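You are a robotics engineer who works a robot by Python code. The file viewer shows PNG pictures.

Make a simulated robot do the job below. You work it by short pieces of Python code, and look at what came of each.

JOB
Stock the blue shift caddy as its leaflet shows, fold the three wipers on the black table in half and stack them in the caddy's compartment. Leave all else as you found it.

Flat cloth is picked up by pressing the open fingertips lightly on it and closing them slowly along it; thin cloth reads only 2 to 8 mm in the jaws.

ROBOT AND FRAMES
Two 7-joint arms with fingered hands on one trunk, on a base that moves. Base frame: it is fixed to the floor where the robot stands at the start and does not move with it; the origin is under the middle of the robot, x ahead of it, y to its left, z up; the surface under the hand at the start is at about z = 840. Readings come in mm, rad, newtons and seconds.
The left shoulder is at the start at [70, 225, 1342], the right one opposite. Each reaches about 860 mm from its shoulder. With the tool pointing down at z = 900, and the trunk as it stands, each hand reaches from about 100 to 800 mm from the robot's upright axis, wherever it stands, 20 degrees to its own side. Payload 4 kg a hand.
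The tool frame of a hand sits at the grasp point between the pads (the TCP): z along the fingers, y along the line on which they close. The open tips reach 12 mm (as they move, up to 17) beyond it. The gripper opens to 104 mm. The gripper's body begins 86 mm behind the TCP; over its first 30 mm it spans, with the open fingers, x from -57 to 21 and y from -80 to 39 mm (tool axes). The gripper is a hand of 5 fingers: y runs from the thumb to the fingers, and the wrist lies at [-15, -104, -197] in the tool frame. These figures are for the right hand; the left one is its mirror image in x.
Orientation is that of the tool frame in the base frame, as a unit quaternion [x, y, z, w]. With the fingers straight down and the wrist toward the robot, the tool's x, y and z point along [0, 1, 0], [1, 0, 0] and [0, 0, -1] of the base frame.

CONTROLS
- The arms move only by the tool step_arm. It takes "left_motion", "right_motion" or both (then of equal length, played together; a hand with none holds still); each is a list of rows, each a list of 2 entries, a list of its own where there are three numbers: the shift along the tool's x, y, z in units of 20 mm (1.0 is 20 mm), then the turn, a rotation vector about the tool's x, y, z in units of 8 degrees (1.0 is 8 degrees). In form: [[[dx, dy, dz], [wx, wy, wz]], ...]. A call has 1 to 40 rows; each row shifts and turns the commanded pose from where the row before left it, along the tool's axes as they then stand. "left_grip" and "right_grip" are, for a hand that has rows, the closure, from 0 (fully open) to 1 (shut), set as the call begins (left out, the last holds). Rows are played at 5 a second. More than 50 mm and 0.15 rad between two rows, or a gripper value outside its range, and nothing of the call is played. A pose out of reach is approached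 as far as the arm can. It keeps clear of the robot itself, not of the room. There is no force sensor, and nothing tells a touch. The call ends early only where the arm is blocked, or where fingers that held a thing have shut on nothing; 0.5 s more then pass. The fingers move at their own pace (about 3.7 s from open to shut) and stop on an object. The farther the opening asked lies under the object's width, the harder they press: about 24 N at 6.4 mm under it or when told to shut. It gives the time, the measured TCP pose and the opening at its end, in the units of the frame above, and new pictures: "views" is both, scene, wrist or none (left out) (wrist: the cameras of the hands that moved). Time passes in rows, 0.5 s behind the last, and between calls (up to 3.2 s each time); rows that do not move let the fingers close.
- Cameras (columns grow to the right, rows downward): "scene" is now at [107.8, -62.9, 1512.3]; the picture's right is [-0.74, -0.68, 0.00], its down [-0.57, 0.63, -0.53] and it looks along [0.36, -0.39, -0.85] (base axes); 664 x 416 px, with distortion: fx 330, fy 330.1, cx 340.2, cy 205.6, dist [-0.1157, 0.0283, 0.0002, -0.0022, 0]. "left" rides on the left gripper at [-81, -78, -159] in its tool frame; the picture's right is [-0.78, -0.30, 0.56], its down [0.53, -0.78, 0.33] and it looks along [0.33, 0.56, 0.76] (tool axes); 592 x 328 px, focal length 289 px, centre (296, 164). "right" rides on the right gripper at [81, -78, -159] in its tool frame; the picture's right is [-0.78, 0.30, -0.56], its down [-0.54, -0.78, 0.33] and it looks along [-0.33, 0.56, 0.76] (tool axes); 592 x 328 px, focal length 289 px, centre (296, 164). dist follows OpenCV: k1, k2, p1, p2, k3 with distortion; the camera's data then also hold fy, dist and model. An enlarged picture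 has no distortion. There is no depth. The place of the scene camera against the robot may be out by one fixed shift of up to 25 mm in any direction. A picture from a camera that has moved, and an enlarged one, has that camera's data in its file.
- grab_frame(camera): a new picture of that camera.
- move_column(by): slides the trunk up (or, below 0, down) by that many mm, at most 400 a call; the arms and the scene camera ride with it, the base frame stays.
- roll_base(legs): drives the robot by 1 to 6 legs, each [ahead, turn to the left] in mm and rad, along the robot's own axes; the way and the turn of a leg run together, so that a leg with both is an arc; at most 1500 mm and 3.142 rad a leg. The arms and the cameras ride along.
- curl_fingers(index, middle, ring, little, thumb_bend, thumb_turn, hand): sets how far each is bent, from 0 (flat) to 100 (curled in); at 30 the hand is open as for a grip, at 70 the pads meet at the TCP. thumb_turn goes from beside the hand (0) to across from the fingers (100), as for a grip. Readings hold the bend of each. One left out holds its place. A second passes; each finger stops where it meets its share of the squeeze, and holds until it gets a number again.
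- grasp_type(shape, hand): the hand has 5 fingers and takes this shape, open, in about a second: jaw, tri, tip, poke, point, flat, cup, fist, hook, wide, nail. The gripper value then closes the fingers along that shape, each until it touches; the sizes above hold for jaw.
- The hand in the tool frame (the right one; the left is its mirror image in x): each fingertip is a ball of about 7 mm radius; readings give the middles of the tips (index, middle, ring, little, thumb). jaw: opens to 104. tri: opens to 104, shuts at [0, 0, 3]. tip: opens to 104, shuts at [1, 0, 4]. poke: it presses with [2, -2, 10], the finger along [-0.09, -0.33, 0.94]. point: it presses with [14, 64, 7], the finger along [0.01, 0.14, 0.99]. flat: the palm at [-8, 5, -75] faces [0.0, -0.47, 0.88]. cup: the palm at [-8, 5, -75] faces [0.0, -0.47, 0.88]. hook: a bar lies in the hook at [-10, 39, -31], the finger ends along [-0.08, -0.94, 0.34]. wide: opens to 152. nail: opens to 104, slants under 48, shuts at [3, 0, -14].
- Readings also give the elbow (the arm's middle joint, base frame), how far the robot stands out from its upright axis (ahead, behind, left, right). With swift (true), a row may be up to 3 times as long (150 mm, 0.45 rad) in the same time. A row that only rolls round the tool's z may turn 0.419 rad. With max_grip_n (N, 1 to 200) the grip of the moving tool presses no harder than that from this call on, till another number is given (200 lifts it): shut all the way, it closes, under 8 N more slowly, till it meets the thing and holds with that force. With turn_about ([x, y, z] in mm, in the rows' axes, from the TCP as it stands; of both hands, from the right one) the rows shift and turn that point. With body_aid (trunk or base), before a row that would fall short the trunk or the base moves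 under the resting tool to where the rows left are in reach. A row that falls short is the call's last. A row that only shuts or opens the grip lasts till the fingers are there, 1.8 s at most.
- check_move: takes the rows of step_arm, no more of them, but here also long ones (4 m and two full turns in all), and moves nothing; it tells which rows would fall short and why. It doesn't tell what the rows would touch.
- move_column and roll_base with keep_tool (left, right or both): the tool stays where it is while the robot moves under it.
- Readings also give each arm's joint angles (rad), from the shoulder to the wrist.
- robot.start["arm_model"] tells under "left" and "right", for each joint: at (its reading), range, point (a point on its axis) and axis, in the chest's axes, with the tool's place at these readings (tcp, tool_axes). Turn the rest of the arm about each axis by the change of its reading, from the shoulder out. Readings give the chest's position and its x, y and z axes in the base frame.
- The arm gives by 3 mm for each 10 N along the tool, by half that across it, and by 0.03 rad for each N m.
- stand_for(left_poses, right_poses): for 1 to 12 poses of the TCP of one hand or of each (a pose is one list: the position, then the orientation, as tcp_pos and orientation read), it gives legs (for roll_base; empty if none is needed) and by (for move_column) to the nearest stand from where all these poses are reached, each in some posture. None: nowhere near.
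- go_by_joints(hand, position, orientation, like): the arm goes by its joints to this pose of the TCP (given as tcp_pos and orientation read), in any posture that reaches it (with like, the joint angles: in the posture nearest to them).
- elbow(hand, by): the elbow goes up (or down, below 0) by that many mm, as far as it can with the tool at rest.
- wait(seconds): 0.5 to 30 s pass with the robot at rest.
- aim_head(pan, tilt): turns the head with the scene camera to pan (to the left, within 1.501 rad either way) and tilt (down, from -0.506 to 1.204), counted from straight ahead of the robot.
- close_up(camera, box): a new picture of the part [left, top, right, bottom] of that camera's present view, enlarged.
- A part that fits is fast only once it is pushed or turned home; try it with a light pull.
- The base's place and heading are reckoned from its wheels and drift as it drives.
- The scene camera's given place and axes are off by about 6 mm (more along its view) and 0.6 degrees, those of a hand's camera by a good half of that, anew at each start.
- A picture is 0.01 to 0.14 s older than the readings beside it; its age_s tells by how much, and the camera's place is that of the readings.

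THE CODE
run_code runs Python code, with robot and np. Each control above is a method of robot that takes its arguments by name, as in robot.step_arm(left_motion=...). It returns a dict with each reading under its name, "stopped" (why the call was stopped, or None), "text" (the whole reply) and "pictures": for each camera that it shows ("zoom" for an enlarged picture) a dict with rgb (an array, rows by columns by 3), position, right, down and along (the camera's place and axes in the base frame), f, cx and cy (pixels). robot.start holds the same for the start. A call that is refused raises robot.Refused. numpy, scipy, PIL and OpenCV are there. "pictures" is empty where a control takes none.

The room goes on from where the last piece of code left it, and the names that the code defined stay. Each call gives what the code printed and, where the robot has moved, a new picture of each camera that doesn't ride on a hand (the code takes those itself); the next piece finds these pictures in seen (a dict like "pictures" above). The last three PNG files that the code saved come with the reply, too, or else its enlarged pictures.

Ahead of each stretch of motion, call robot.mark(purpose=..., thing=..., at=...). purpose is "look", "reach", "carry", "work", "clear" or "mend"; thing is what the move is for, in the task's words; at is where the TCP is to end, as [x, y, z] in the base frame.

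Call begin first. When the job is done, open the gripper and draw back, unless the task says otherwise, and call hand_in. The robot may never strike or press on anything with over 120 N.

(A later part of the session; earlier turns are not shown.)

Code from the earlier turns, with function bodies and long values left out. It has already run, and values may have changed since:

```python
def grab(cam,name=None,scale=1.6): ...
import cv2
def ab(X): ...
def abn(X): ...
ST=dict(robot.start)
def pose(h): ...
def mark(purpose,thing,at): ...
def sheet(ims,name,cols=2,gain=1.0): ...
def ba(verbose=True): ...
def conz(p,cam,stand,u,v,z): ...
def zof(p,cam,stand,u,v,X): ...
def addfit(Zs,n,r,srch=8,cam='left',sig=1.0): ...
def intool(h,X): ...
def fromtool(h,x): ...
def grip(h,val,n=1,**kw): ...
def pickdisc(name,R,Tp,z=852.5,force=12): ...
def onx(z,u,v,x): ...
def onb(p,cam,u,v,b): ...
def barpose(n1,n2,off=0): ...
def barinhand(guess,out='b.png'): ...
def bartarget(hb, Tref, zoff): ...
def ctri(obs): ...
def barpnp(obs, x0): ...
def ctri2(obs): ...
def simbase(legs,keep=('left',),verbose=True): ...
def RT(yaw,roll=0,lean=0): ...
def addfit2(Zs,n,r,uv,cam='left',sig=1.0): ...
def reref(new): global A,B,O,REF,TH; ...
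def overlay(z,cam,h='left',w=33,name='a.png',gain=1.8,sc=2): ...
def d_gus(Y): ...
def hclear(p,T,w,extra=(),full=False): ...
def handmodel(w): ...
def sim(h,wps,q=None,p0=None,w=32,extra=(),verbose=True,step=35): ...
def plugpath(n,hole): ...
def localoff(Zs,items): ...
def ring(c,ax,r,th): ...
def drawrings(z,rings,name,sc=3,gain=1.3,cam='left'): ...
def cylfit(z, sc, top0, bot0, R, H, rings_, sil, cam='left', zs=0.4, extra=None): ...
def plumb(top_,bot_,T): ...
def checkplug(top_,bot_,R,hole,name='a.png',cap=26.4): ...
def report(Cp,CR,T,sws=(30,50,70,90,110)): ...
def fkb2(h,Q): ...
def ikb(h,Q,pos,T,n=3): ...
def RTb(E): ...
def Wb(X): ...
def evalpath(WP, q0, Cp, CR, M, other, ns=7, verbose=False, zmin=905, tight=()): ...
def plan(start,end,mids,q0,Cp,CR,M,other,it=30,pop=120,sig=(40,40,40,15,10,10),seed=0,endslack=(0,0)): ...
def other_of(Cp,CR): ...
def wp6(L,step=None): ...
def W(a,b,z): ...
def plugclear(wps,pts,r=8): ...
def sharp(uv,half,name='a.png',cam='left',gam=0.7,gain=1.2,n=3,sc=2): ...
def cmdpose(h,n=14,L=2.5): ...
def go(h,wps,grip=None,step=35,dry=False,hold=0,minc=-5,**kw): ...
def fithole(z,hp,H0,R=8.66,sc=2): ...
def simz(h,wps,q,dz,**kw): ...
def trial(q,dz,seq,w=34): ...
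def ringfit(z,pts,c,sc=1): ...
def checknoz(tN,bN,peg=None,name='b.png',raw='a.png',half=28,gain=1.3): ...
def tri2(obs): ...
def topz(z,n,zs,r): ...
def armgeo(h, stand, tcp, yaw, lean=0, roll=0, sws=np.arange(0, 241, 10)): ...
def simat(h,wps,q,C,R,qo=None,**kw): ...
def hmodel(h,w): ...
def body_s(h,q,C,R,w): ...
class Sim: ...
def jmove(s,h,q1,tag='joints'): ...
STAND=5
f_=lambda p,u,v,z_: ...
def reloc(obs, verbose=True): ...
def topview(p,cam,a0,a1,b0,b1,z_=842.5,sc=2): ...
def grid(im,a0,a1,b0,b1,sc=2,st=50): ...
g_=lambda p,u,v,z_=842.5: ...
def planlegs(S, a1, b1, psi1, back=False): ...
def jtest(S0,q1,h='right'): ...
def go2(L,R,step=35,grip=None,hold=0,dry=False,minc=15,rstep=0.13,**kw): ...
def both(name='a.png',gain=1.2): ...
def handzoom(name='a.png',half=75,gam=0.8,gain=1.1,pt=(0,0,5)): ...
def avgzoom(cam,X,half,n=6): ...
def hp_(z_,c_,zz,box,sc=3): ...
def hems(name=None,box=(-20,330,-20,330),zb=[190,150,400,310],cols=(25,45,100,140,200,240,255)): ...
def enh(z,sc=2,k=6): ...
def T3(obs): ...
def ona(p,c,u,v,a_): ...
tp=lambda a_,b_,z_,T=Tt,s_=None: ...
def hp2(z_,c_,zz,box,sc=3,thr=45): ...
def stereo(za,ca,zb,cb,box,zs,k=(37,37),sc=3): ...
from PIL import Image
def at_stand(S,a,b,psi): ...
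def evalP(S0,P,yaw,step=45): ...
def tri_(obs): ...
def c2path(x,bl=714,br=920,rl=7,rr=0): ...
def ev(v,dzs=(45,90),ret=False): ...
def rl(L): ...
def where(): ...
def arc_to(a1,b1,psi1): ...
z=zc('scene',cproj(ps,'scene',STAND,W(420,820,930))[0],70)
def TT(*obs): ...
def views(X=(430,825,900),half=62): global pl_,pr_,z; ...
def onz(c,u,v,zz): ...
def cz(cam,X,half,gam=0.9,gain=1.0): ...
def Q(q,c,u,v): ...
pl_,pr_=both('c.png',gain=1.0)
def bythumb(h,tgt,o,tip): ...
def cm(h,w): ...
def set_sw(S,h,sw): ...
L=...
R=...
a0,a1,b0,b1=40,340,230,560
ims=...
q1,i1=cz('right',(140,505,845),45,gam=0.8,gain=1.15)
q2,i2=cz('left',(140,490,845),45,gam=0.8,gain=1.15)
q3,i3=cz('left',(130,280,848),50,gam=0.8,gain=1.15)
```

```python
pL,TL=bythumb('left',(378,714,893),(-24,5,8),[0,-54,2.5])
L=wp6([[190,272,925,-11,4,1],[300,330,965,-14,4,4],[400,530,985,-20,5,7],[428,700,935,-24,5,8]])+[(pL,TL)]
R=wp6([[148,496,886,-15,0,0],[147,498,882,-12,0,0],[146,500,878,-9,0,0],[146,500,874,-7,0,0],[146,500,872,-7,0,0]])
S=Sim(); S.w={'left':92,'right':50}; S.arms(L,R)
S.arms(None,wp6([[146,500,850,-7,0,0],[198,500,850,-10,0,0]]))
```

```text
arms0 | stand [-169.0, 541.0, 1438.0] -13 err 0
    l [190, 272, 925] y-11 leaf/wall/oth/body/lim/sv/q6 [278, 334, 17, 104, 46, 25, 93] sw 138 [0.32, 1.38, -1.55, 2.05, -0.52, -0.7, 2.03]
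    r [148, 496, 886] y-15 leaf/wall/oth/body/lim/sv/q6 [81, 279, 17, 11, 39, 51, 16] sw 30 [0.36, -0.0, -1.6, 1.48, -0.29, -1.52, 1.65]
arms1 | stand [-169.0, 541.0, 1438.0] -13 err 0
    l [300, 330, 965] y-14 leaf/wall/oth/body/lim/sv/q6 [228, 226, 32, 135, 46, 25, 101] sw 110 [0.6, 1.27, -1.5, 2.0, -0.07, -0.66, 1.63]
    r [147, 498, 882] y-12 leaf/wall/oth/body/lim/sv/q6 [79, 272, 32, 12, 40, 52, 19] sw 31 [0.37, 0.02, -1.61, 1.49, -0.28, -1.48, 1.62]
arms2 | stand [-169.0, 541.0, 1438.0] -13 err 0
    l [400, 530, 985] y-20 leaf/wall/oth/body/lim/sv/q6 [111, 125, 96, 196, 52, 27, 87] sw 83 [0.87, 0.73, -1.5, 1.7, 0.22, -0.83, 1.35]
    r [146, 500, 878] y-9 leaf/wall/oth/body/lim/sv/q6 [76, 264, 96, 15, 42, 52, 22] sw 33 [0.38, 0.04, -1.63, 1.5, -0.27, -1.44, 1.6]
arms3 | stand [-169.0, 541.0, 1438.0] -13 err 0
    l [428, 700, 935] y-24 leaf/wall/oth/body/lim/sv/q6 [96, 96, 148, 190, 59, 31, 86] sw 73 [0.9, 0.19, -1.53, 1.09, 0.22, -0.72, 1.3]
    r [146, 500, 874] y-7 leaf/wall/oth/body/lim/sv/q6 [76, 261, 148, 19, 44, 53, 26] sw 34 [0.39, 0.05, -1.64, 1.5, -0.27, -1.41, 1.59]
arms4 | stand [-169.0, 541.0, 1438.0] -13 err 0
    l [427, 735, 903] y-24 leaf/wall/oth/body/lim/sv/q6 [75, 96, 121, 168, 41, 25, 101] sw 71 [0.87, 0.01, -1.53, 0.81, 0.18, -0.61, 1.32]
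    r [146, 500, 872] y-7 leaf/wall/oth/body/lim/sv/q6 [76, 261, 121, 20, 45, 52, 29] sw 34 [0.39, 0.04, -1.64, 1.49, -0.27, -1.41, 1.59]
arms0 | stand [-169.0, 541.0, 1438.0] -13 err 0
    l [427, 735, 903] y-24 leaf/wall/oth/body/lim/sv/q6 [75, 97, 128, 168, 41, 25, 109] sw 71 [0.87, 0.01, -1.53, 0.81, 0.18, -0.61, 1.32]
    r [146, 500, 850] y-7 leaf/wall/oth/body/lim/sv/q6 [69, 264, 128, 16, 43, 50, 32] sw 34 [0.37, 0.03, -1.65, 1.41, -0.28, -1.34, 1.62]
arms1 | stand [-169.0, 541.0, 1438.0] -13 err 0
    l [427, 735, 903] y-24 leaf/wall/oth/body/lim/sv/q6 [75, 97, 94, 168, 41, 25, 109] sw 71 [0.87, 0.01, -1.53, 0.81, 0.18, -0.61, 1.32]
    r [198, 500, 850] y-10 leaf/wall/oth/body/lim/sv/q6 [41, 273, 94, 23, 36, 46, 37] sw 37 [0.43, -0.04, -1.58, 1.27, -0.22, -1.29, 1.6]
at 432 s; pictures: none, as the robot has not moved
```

```python
mark('mend','white wiper',pL)
r=go2(L,R,minc=20,left_grip=1-92/104)
views((400,720,870),half=50)
```

```text
21 rows; predicted {'left': ([75, 108, 17, 104, 41, 25, 86], 71, [0.87, 0.01, -1.53, 0.81, 0.18, -0.61, 1.32]), 'right': ([76, 261, 17, 11, 39, 51, 16], 34, [0.39, 0.04, -1.64, 1.49, -0.27, -1.41, 1.59])} err 0
left [426.4, 734.1, 902.3] w 90.2 sw 70 [0.86, 0.02, -1.52, 0.82, 0.17, -0.61, 1.31] meas-cmd [0.2, 1.3, -0.7] [[-6.0, 52.3, 3.6], [11.5, 52.1, 3.8], [28.3, 53.0, -0.1], [42.0, 52.9, -16.8], [0.5, -53.6, 3.2]]
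right [145.1, 500.1, 872.2] w 47.7 sw 33 [0.38, 0.04, -1.63, 1.49, -0.27, -1.4, 1.58] meas-cmd [-0.8, 0.2, 0.2] [[5.7, 31.5, 4.3], [-10.9, 31.7, 3.9], [-27.3, 33.1, 0.0], [-41.9, 34.0, -11.5], [-0.4, -33.7, 2.8]]
at 437 s; pictures: scene, c.png, b.png
```

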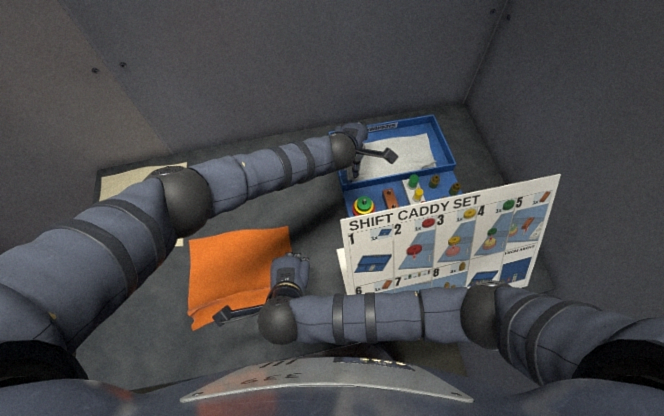

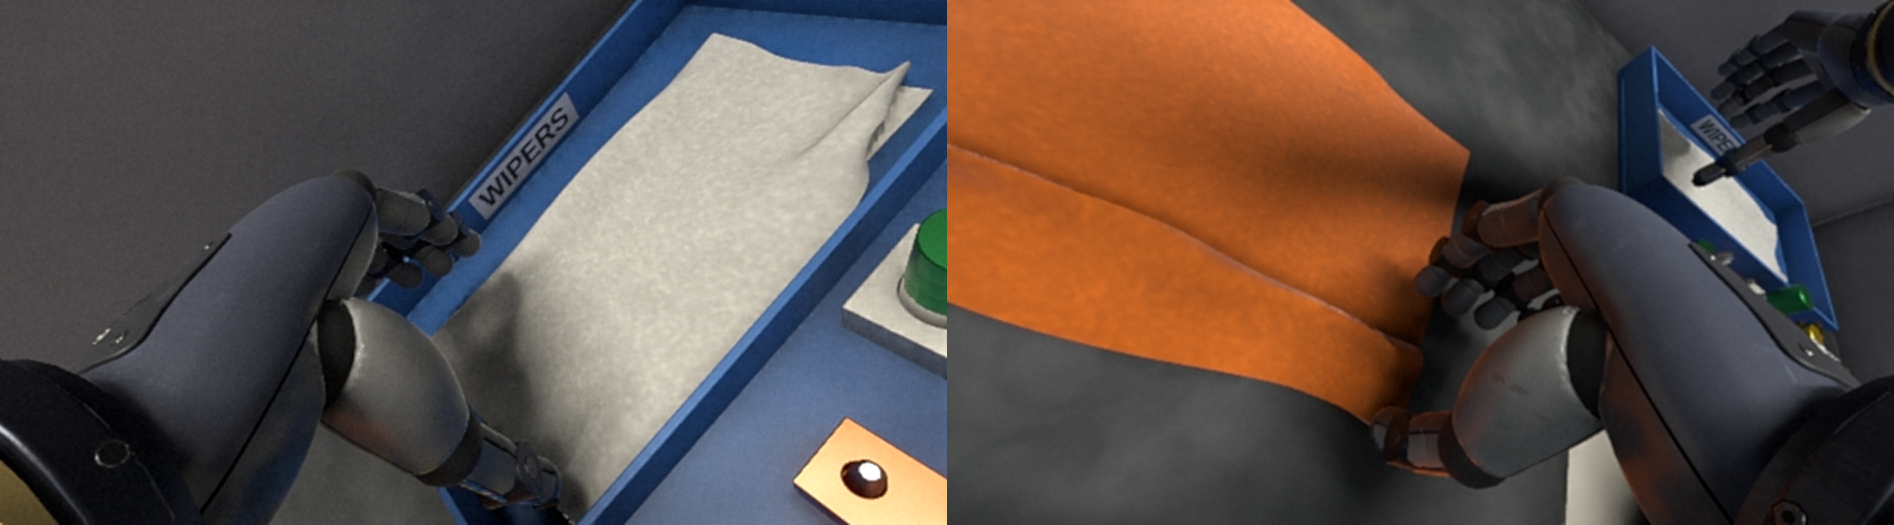

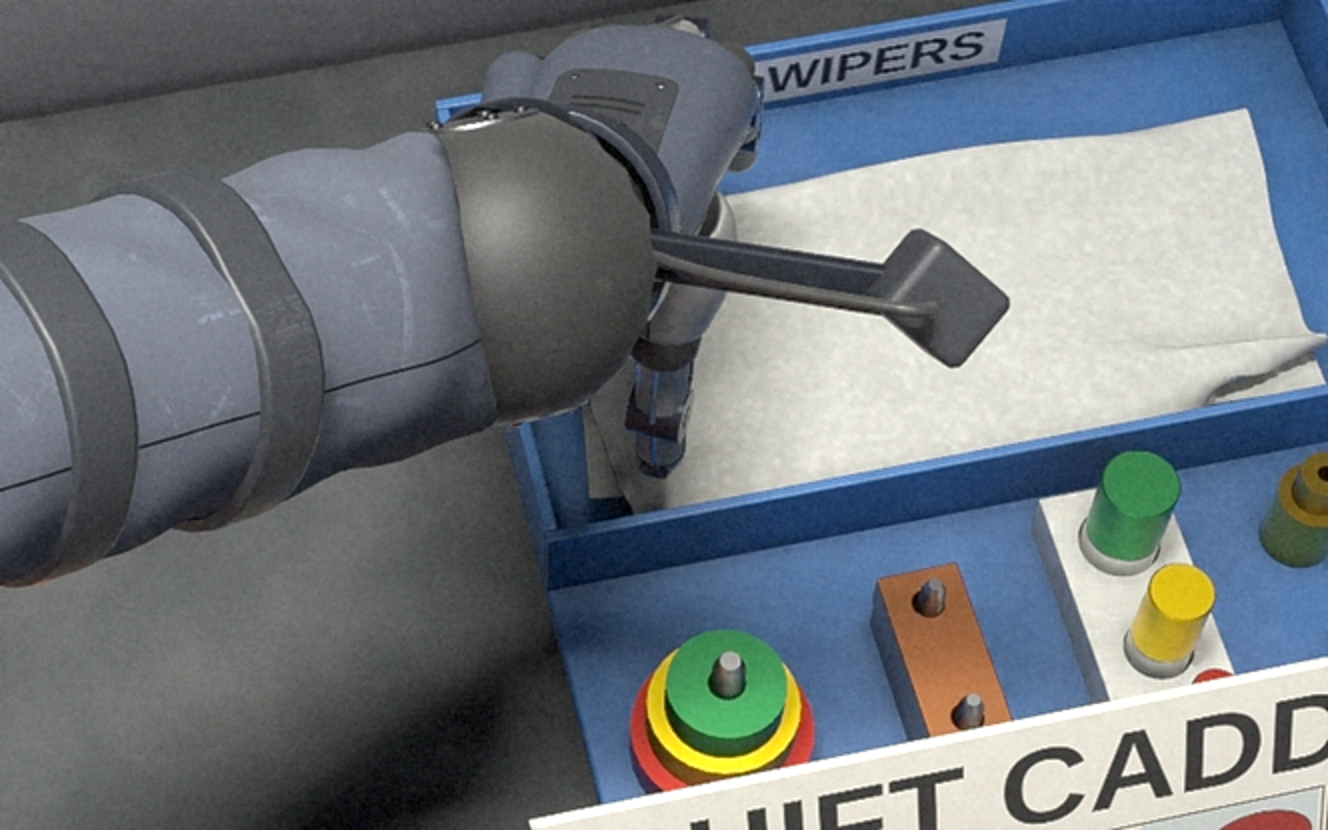

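```python
print('front wall inner top',onz('l',582,514,879),onz('l',760,312,879),onz('l',945,112,879))
p,T=pose('left'); print('thumb',ab(p+T@np.array(ST['left_fingertips'][4])))
print('lower corner',onz('s',590,498,851),'top edge',onz('s',633,512,851))
q1,i1=cz('left',(378,714,865),45,gam=0.7,gain=1.2)
q2,i2=cz('right',(378,714,875),25,gam=0.7,gain=1.2)
sheet([cv2.resize(i,None,fx=1.6,fy=1.6,interpolation=cv2.INTER_CUBIC) for i in (i1,i2)],'a.png',cols=2)
for t in [(377,714,856),(394,706,856)]:
    p,T=bythumb('left',t,(-24,5,8),ST['left_fingertips'][4]); print(abn(p+np.array(ST['left_fingertips'])@T.T).round().tolist())
```

```text
front wall inner top [364.7, 715.5, 879.0] [364.1, 811.2, 879.0] [361.3, 908.7, 879.0]
thumb [378.3 712.7 891.6]
lower corner [388.2, 694.6, 851.0] top edge [380.0, 706.9, 851.0]
[[470.0, 763.0, 871.0], [477.0, 747.0, 869.0], [485.0, 731.0, 872.0], [489.0, 717.0, 887.0], [377.0, 714.0, 856.0]]
[[487.0, 755.0, 871.0], [494.0, 739.0, 869.0], [502.0, 723.0, 872.0], [506.0, 709.0, 887.0], [394.0, 706.0, 856.0]]
at 437 s; pictures: a.png
```

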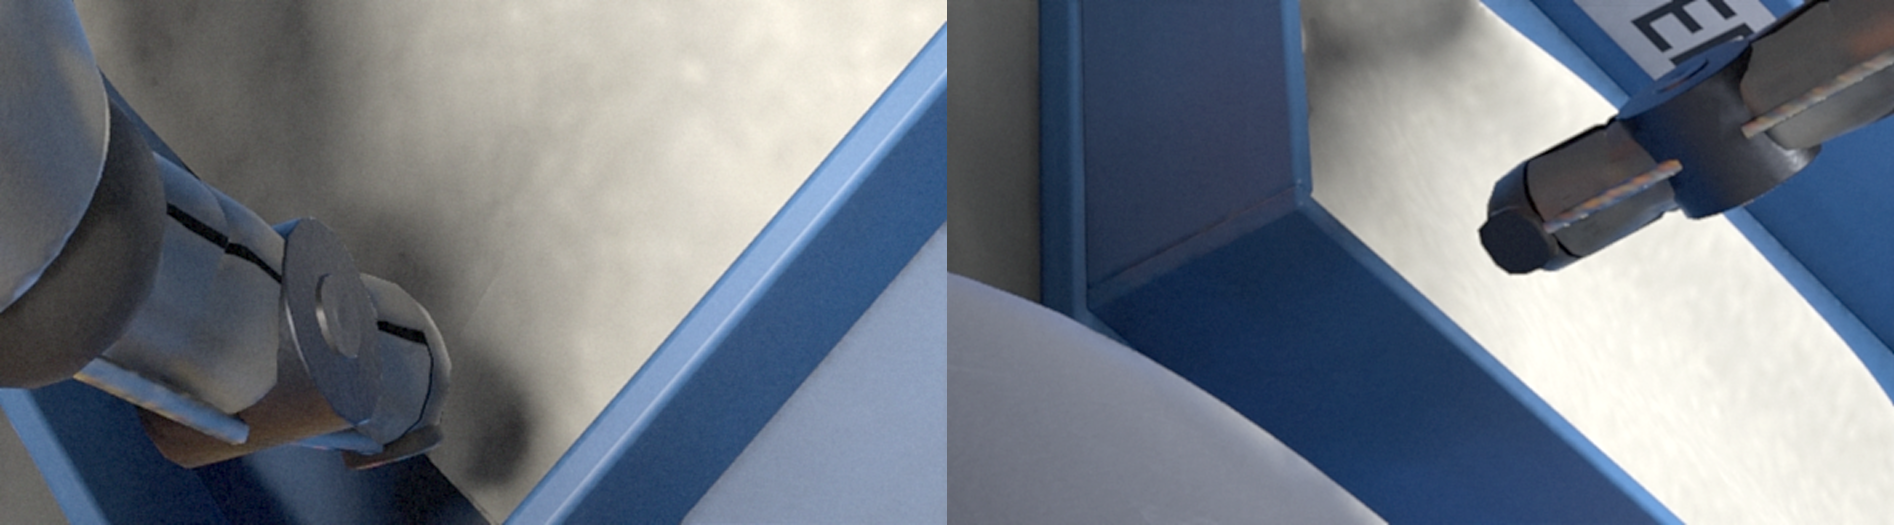

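```python
tip=ST['left_fingertips'][4]; o=(-24,5,6)
w=[bythumb('left',(379.5,715,866),o,tip)+(14,),bythumb('left',(379,715,855.5),o,tip)+(5,)]
mark('mend','white wiper',w[-1][0])
r=go('left',w,minc=20)
p,T=pose('left'); print('thumb',ab(p+T@np.array(ST['left_fingertips'][4])),ST['left_fingertips'][4])
q1,i1=cz('left',(380,716,858),45,gam=0.7,gain=1.2)
q2,i2=cz('scene',(385,712,855),20,gam=0.8,gain=1.1)
sheet([cv2.resize(i,(947,525),interpolation=cv2.INTER_CUBIC) for i in (i1,i2)],'a.png',cols=2)
```

```text
predict left 6 rows; leaflet (54, 'fore') wall (104, 'fing') err 0 elbow [ 170.  452. 1221.] [0.84, -0.13, -1.54, 0.49, 0.25, -0.44, 1.24]
left abz [427.  735.3 864.8] yaw -23.8 tilt 7.9 w 90.2 q [0.83, -0.12, -1.52, 0.51, 0.23, -0.44, 1.24] ((55, 'fore'), (105, 'fing'), array([ 170.,  449., 1220.])) chest z 1438.2
meas-cmd [0.2, 1.4, 0.5]
thumb [378.4 713.6 856.1] [0.6, -53.9, 3.0]
at 439 s; pictures: scene, a.png
```

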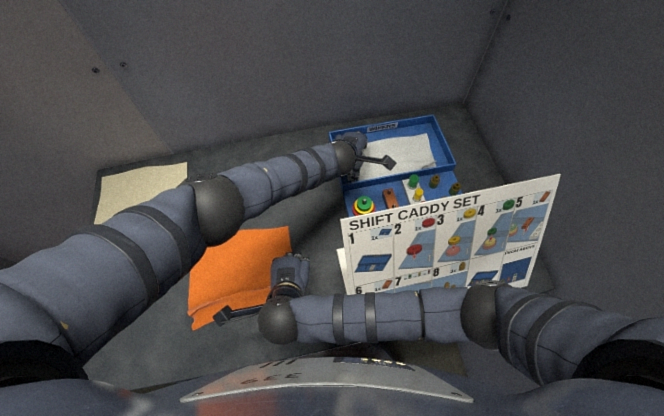

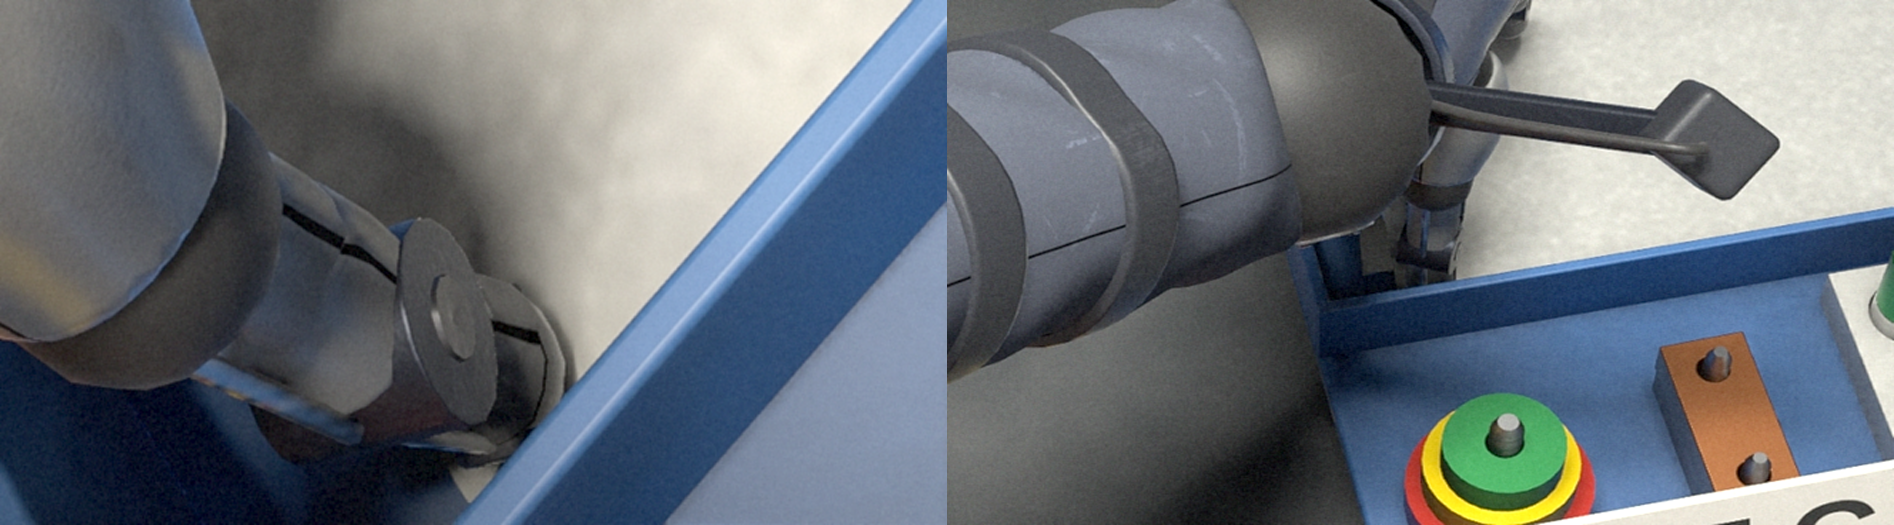

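```python
w=[bythumb('left',(396,706,855.2),(-24,5,6.5),tip)+(3.5,)]
r=go('left',w,minc=20)
p,T=pose('left'); print('thumb',ab(p+T@np.array(ST['left_fingertips'][4])),ST['left_fingertips'][4])
q1,i1=cz('left',(390,712,856),55,gam=0.7,gain=1.2)
q2,i2=cz('scene',(385,712,855),20,gam=0.7,gain=1.2)
pl_=grab('left')
sheet([cv2.resize(i,(947,525),interpolation=cv2.INTER_CUBIC) for i in (i1,i2,pl_['rgb'])],'a.png',cols=2)
```

```text
predict left 6 rows; leaflet (55, 'fore') wall (88, 'fing') err 0 elbow [ 169.  461. 1225.] [0.85, -0.16, -1.52, 0.39, 0.31, -0.36, 1.16]
left abz [443.2 726.4 864.7] yaw -23.9 tilt 8.0 w 92.0 q [0.85, -0.14, -1.51, 0.41, 0.32, -0.37, 1.15] ((64, 'fore'), (88, 'fing'), array([ 171.,  456., 1225.])) chest z 1438.2
meas-cmd [-0.6, 1.6, 0.2]
thumb [394.6 704.9 855.8] [0.3, -53.8, 3.2]
at 441 s; pictures: scene, a.png
```

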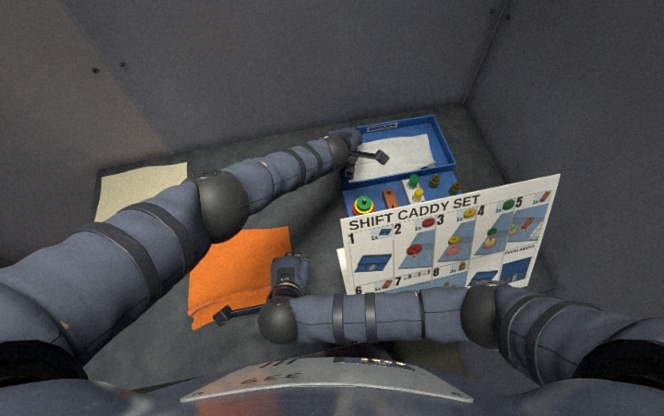

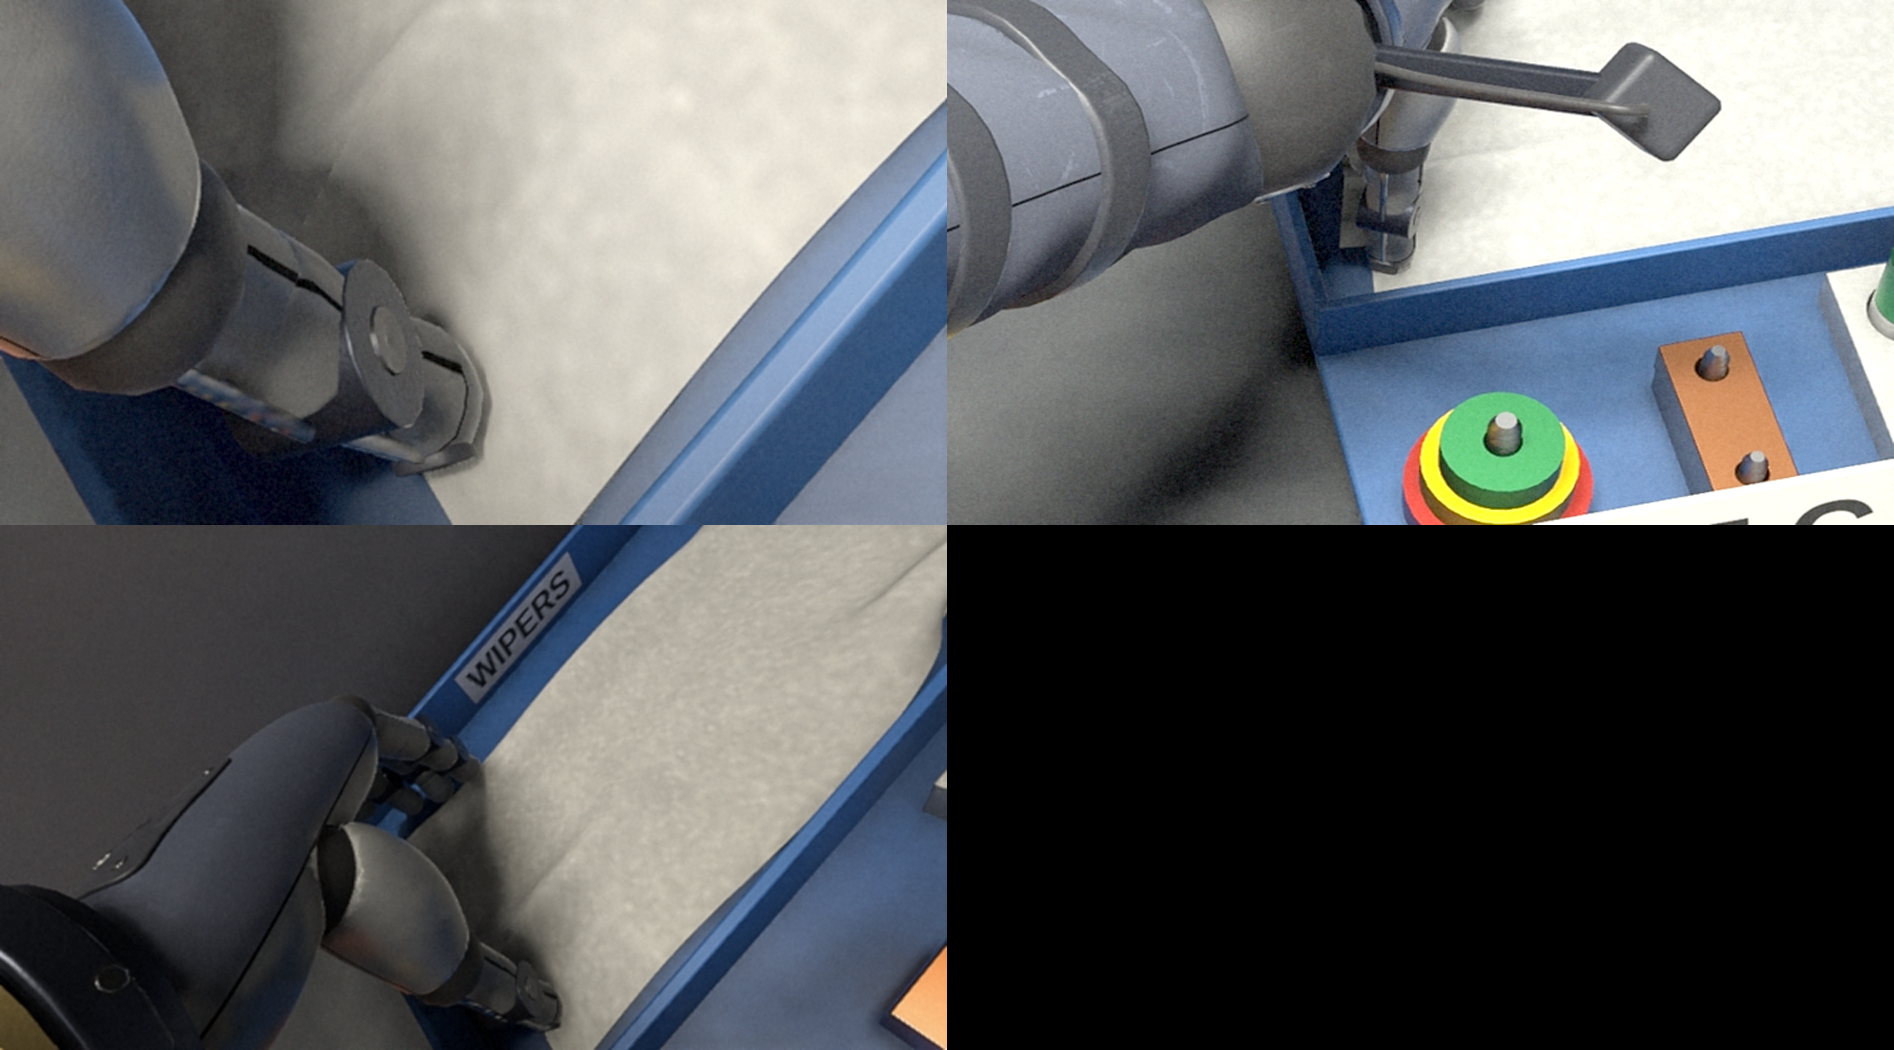

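```python
f=lambda q,cam,u,v,zz,u0=0,v0=0: ab(conz(q,cam,STAND,(u-u0)/947*q['rgb'].shape[1],(v-v0)/525*q['rgb'].shape[0],zz)).round(1).tolist()
print('lower corner',f(q2,'scene',1340,247,851,947),'top side edge',f(q2,'scene',1374,290,851,947))
print('top hem',f(q1,'left',578,523,851),f(q1,'left',750,300,851),f(q1,'left',945,103,851),'side',f(q1,'left',453,523,851),f(q1,'left',425,478,851))
q3,i3=cz('scene',(395,700,853),14,gam=0.5,gain=1.2)
Image.fromarray(i3).resize((1328,830),Image.BICUBIC).save('a.png')
```

```text
lower corner [399.7, 690.5, 851.0] top side edge [380.1, 696.8, 851.0]
top hem [373.6, 709.8, 851.0] [375.0, 740.9, 851.0] [373.0, 771.7, 851.0] side [383.5, 698.7, 851.0] [389.1, 699.4, 851.0]
at 441 s; pictures: a.png
```

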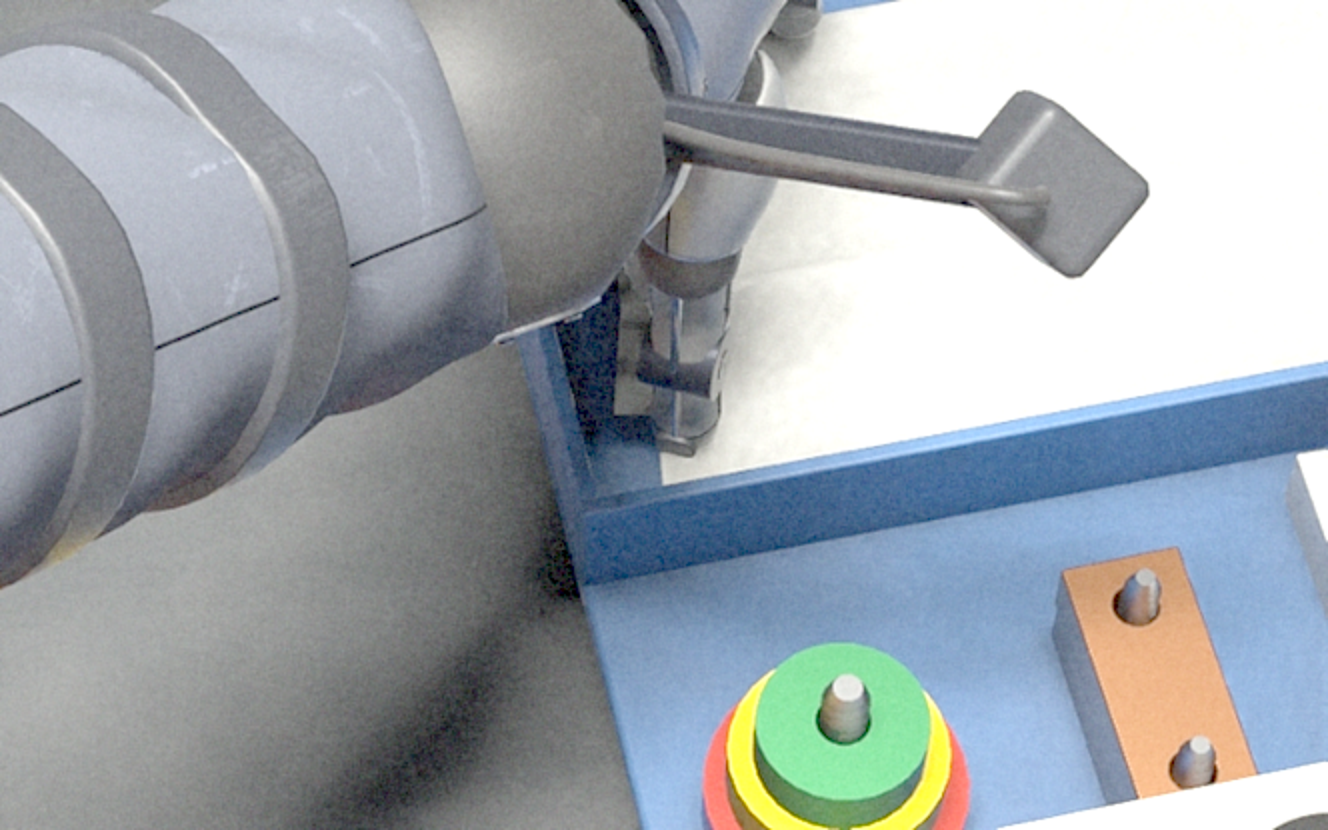

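```python
a0,a1,b0,b1=340,540,660,1000
tv1=grid(topview(pl_,'left',a0,a1,b0,b1,z_=852,sc=4),a0,a1,b0,b1,sc=4,st=20)
Image.fromarray(np.clip((tv1/255)**0.8*270,0,255).astype('uint8')).save('a.png')
q,im=cz('scene',(420,825,853),55)
tv2=grid(topview(q,'scene',a0,a1,b0,b1,z_=852,sc=4),a0,a1,b0,b1,sc=4,st=20)
Image.fromarray(tv2).save('b.png')
```

```text
at 441 s; pictures: a.png, b.png
```

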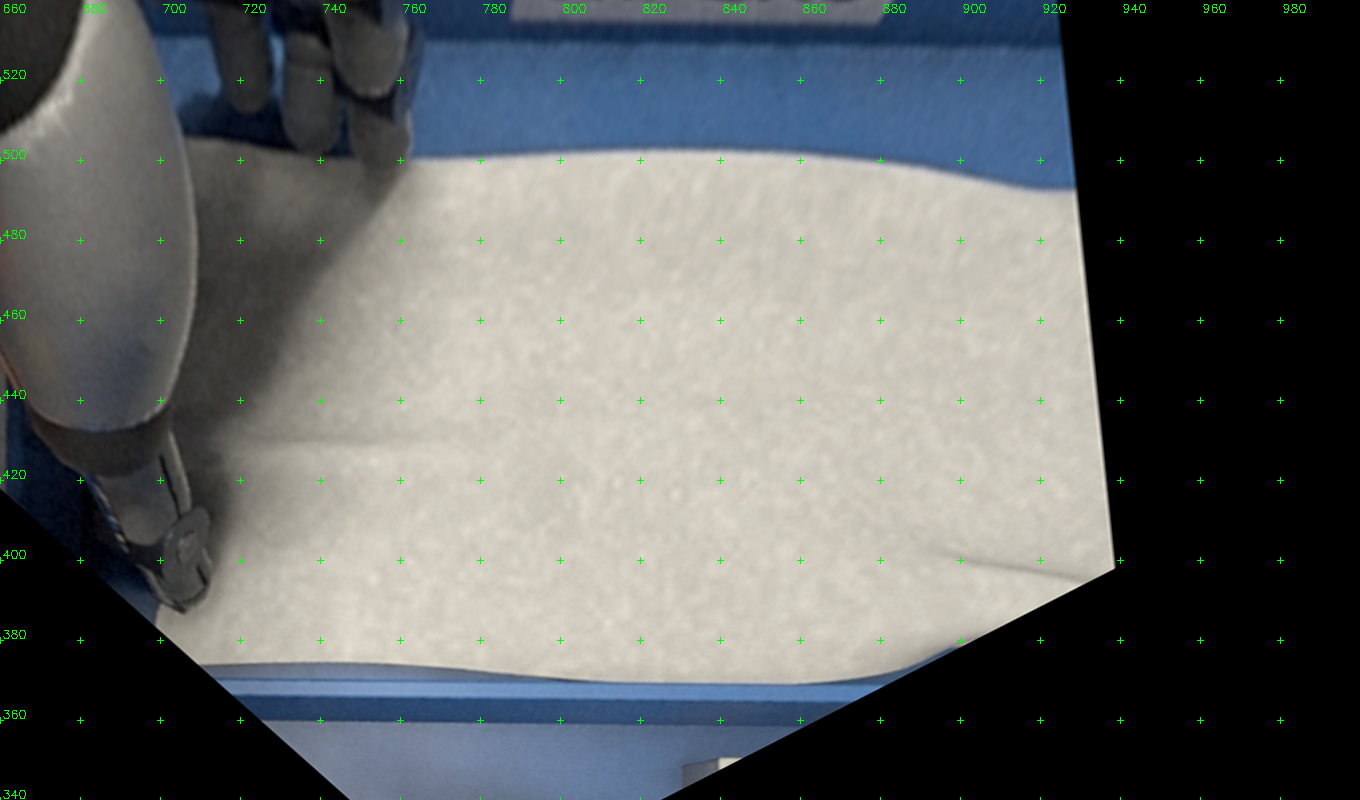

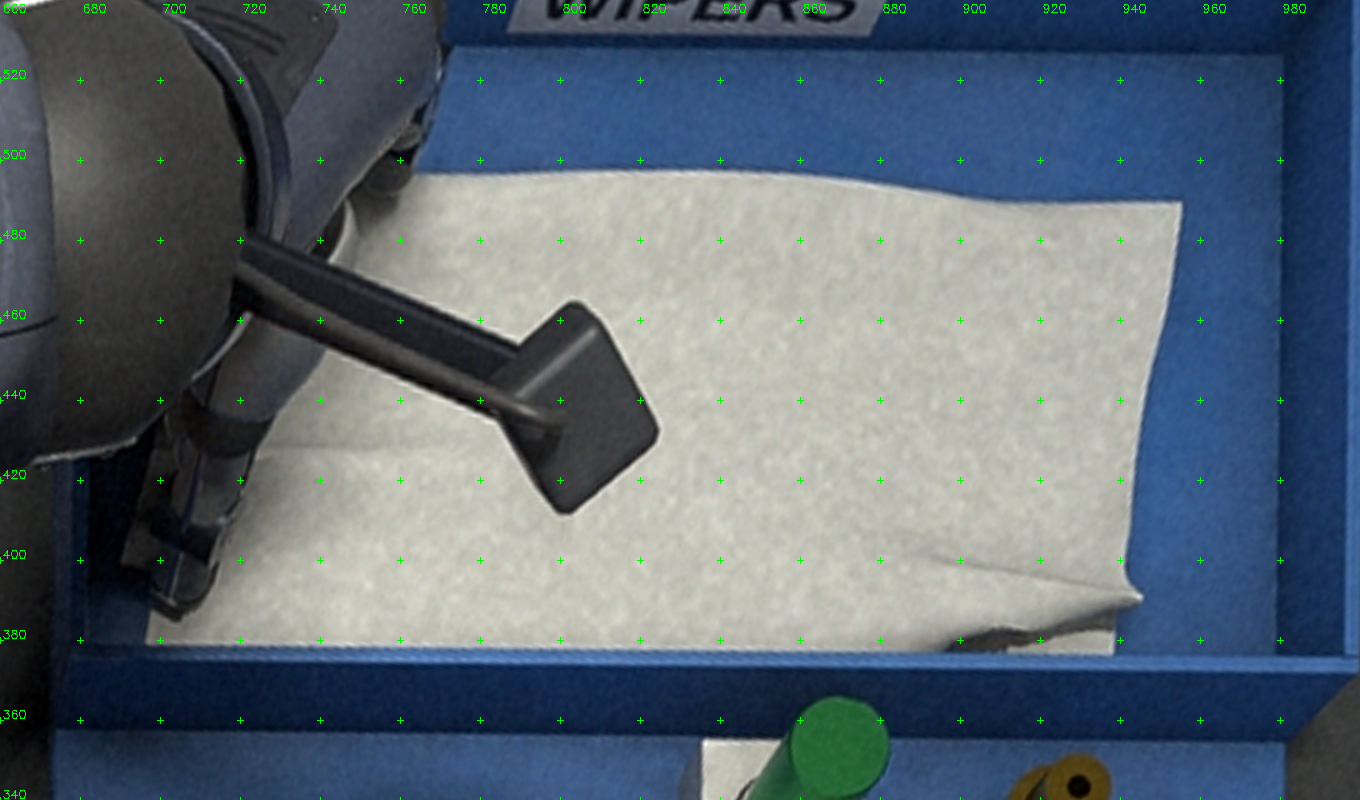

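```python
o=(-24,5,6)
w=[bythumb('left',(395,706,864),o,tip)+(5,),bythumb('left',(379,708,864),o,tip)+(9,),bythumb('left',(378.5,708,855),o,tip)+(4,)]
r=go('left',w,minc=20)
p,T=pose('left'); print('thumb',ab(p+T@np.array(ST['left_fingertips'][4])),ST['left_fingertips'][4])
q1,i1=cz('left',(385,712,856),65,gam=0.7,gain=1.2)
q2,i2=cz('scene',(385,712,855),20,gam=0.6,gain=1.2)
sheet([cv2.resize(i,(947,525),interpolation=cv2.INTER_CUBIC) for i in (i1,i2)],'a.png',cols=2)
```

```text
predict left 7 rows; leaflet (58, 'fore') wall (88, 'fing') err 0 elbow [ 171.  441. 1218.] [0.82, -0.09, -1.51, 0.55, 0.22, -0.45, 1.24]
left abz [426.4 728.9 864.2] yaw -24.0 tilt 7.9 w 91.0 q [0.82, -0.09, -1.5, 0.56, 0.22, -0.46, 1.23] ((59, 'fore'), (105, 'fing'), array([ 172.,  438., 1216.])) chest z 1438.3
meas-cmd [-0.1, 1.0, 0.4]
thumb [377.8 707.2 855.4] [0.3, -53.8, 3.2]
at 443 s; pictures: scene, a.png
```

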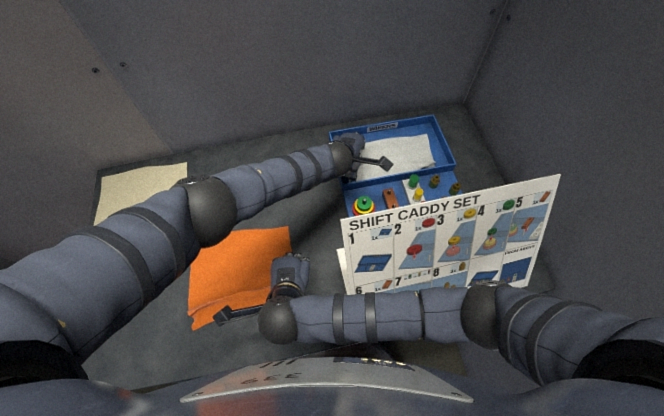

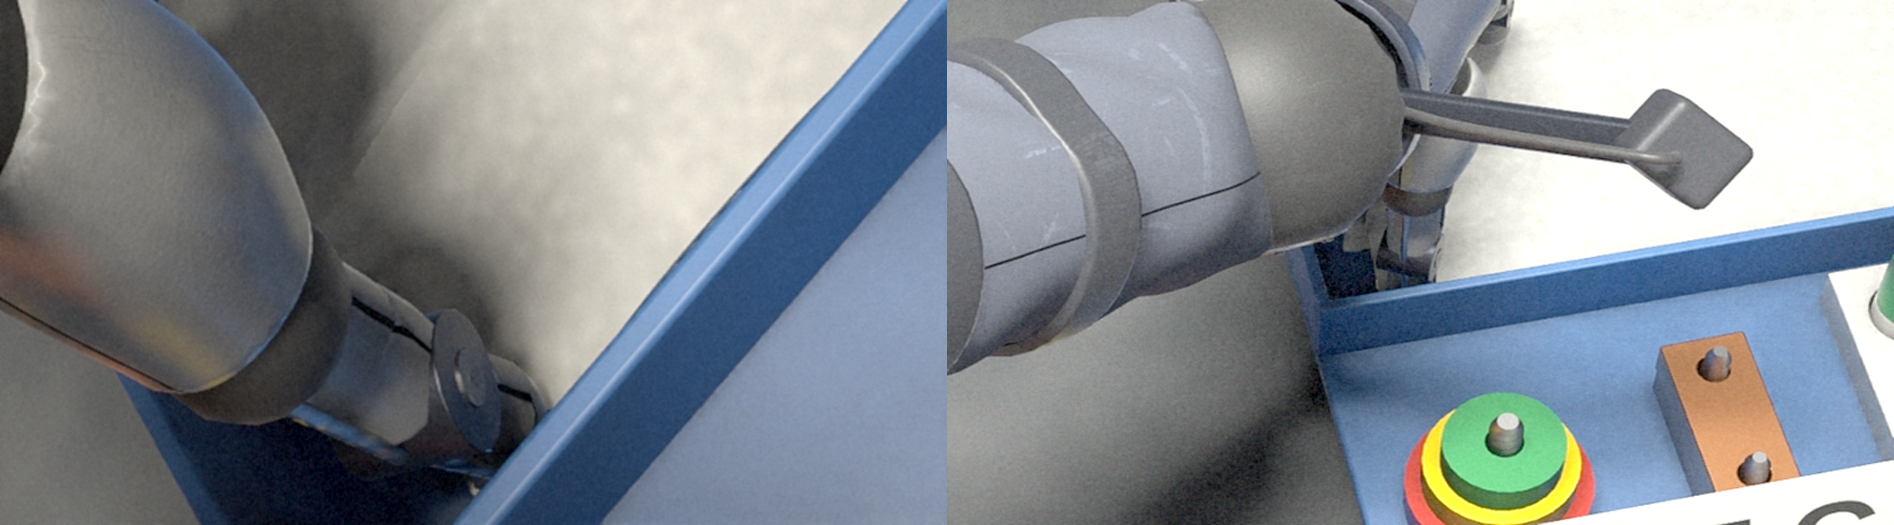

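```python
w=[bythumb('left',(394,705,854.8),(-24,5,6.5),tip)+(3.2,)]
r=go('left',w,minc=20)
p,T=pose('left'); print('thumb',ab(p+T@np.array(ST['left_fingertips'][4])),ST['left_fingertips'][4])
q1,i1=cz('left',(390,716,856),65,gam=0.7,gain=1.2)
q2,i2=cz('scene',(390,712,855),20,gam=0.55,gain=1.2)
pl_=grab('left')
a0,a1,b0,b1=350,530,670,900
tv1=grid(topview(pl_,'left',a0,a1,b0,b1,z_=852,sc=3),a0,a1,b0,b1,sc=3,st=20)
sheet([cv2.resize(i,(947,525),interpolation=cv2.INTER_CUBIC) for i in (i1,i2)],'a.png',cols=2); Image.fromarray(np.clip((tv1/255)**0.8*270,0,255).astype('uint8')).save('b.png')
```

```text
predict left 5 rows; leaflet (59, 'fore') wall (90, 'fing') err 0 elbow [ 169.  456. 1223.] [0.84, -0.14, -1.5, 0.42, 0.28, -0.38, 1.17]
left abz [440.1 726.9 864.2] yaw -24.0 tilt 7.9 w 91.0 q [0.84, -0.13, -1.49, 0.44, 0.29, -0.39, 1.15] ((63, 'fore'), (92, 'fing'), array([ 170.,  454., 1223.])) chest z 1438.2
meas-cmd [-2.1, 0.6, 0.1]
thumb [391.5 705.2 855.4] [0.3, -53.8, 3.2]
at 445 s; pictures: scene, a.png, b.png
```

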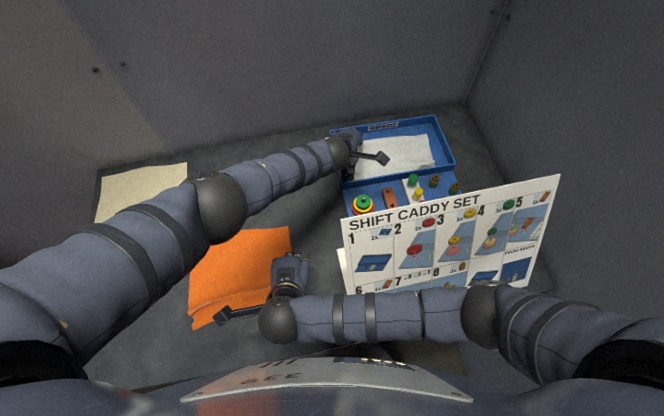

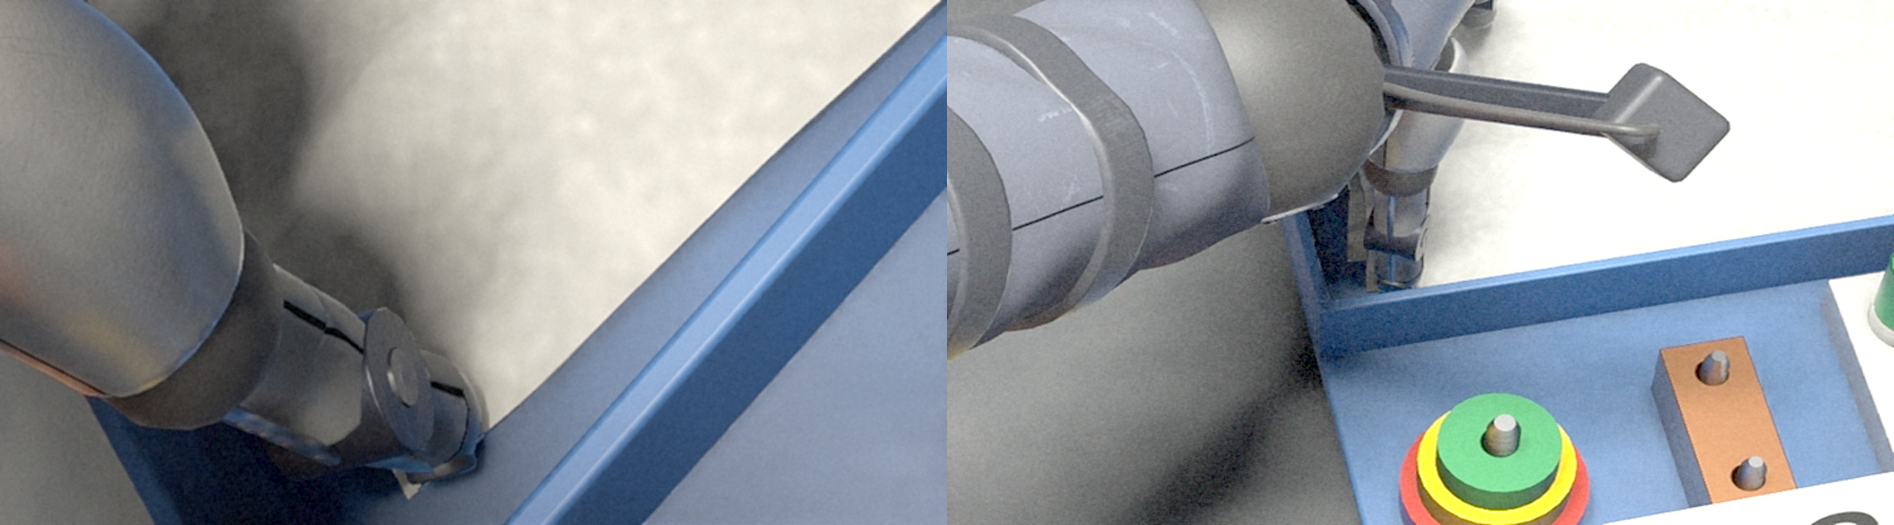

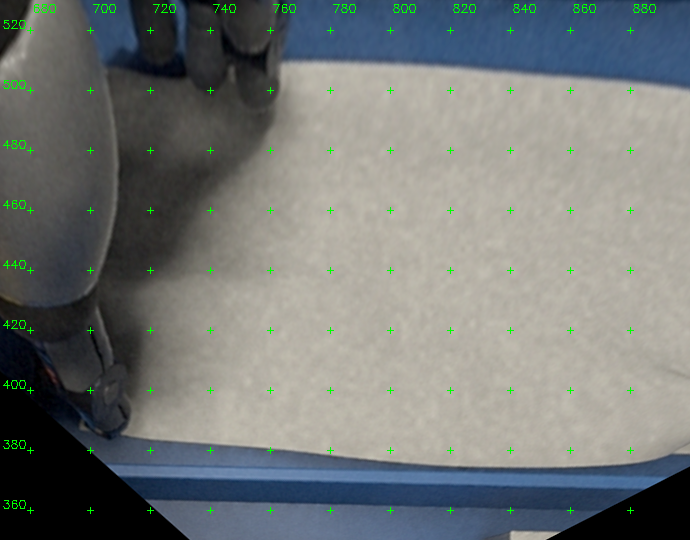

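```python
print('lower corner',f(q2,'scene',1348,261,851,947),'top corner',f(q2,'scene',1367,289,851,947),f(q1,'left',409,499,851))
pr_=grab('right'); q,im=cz('right',(140,495,845),70,gam=0.7,gain=1.2)
a0,a1,b0,b1=80,220,420,540
tv=grid(topview(q,'right',a0,a1,b0,b1,z_=843,sc=5),a0,a1,b0,b1,sc=5,st=10)
Image.fromarray(np.clip((tv/255)**0.7*280,0,255).astype('uint8')).save('b.png'); Image.fromarray(im).resize((1184,656),Image.BICUBIC).save('a.png')
p,T=pose('right'); print(abn(p+np.array(ST['right_fingertips'])@T.T).round(1).tolist())
```

```text
lower corner [398.8, 691.6, 851.0] top corner [386.2, 694.7, 851.0] [387.1, 696.1, 851.0]
[[176.6, 498.7, 868.0], [174.9, 515.2, 868.4], [174.3, 531.6, 872.3], [173.5, 546.2, 883.8], [111.2, 497.0, 869.5]]
at 445 s; pictures: b.png, a.png
```

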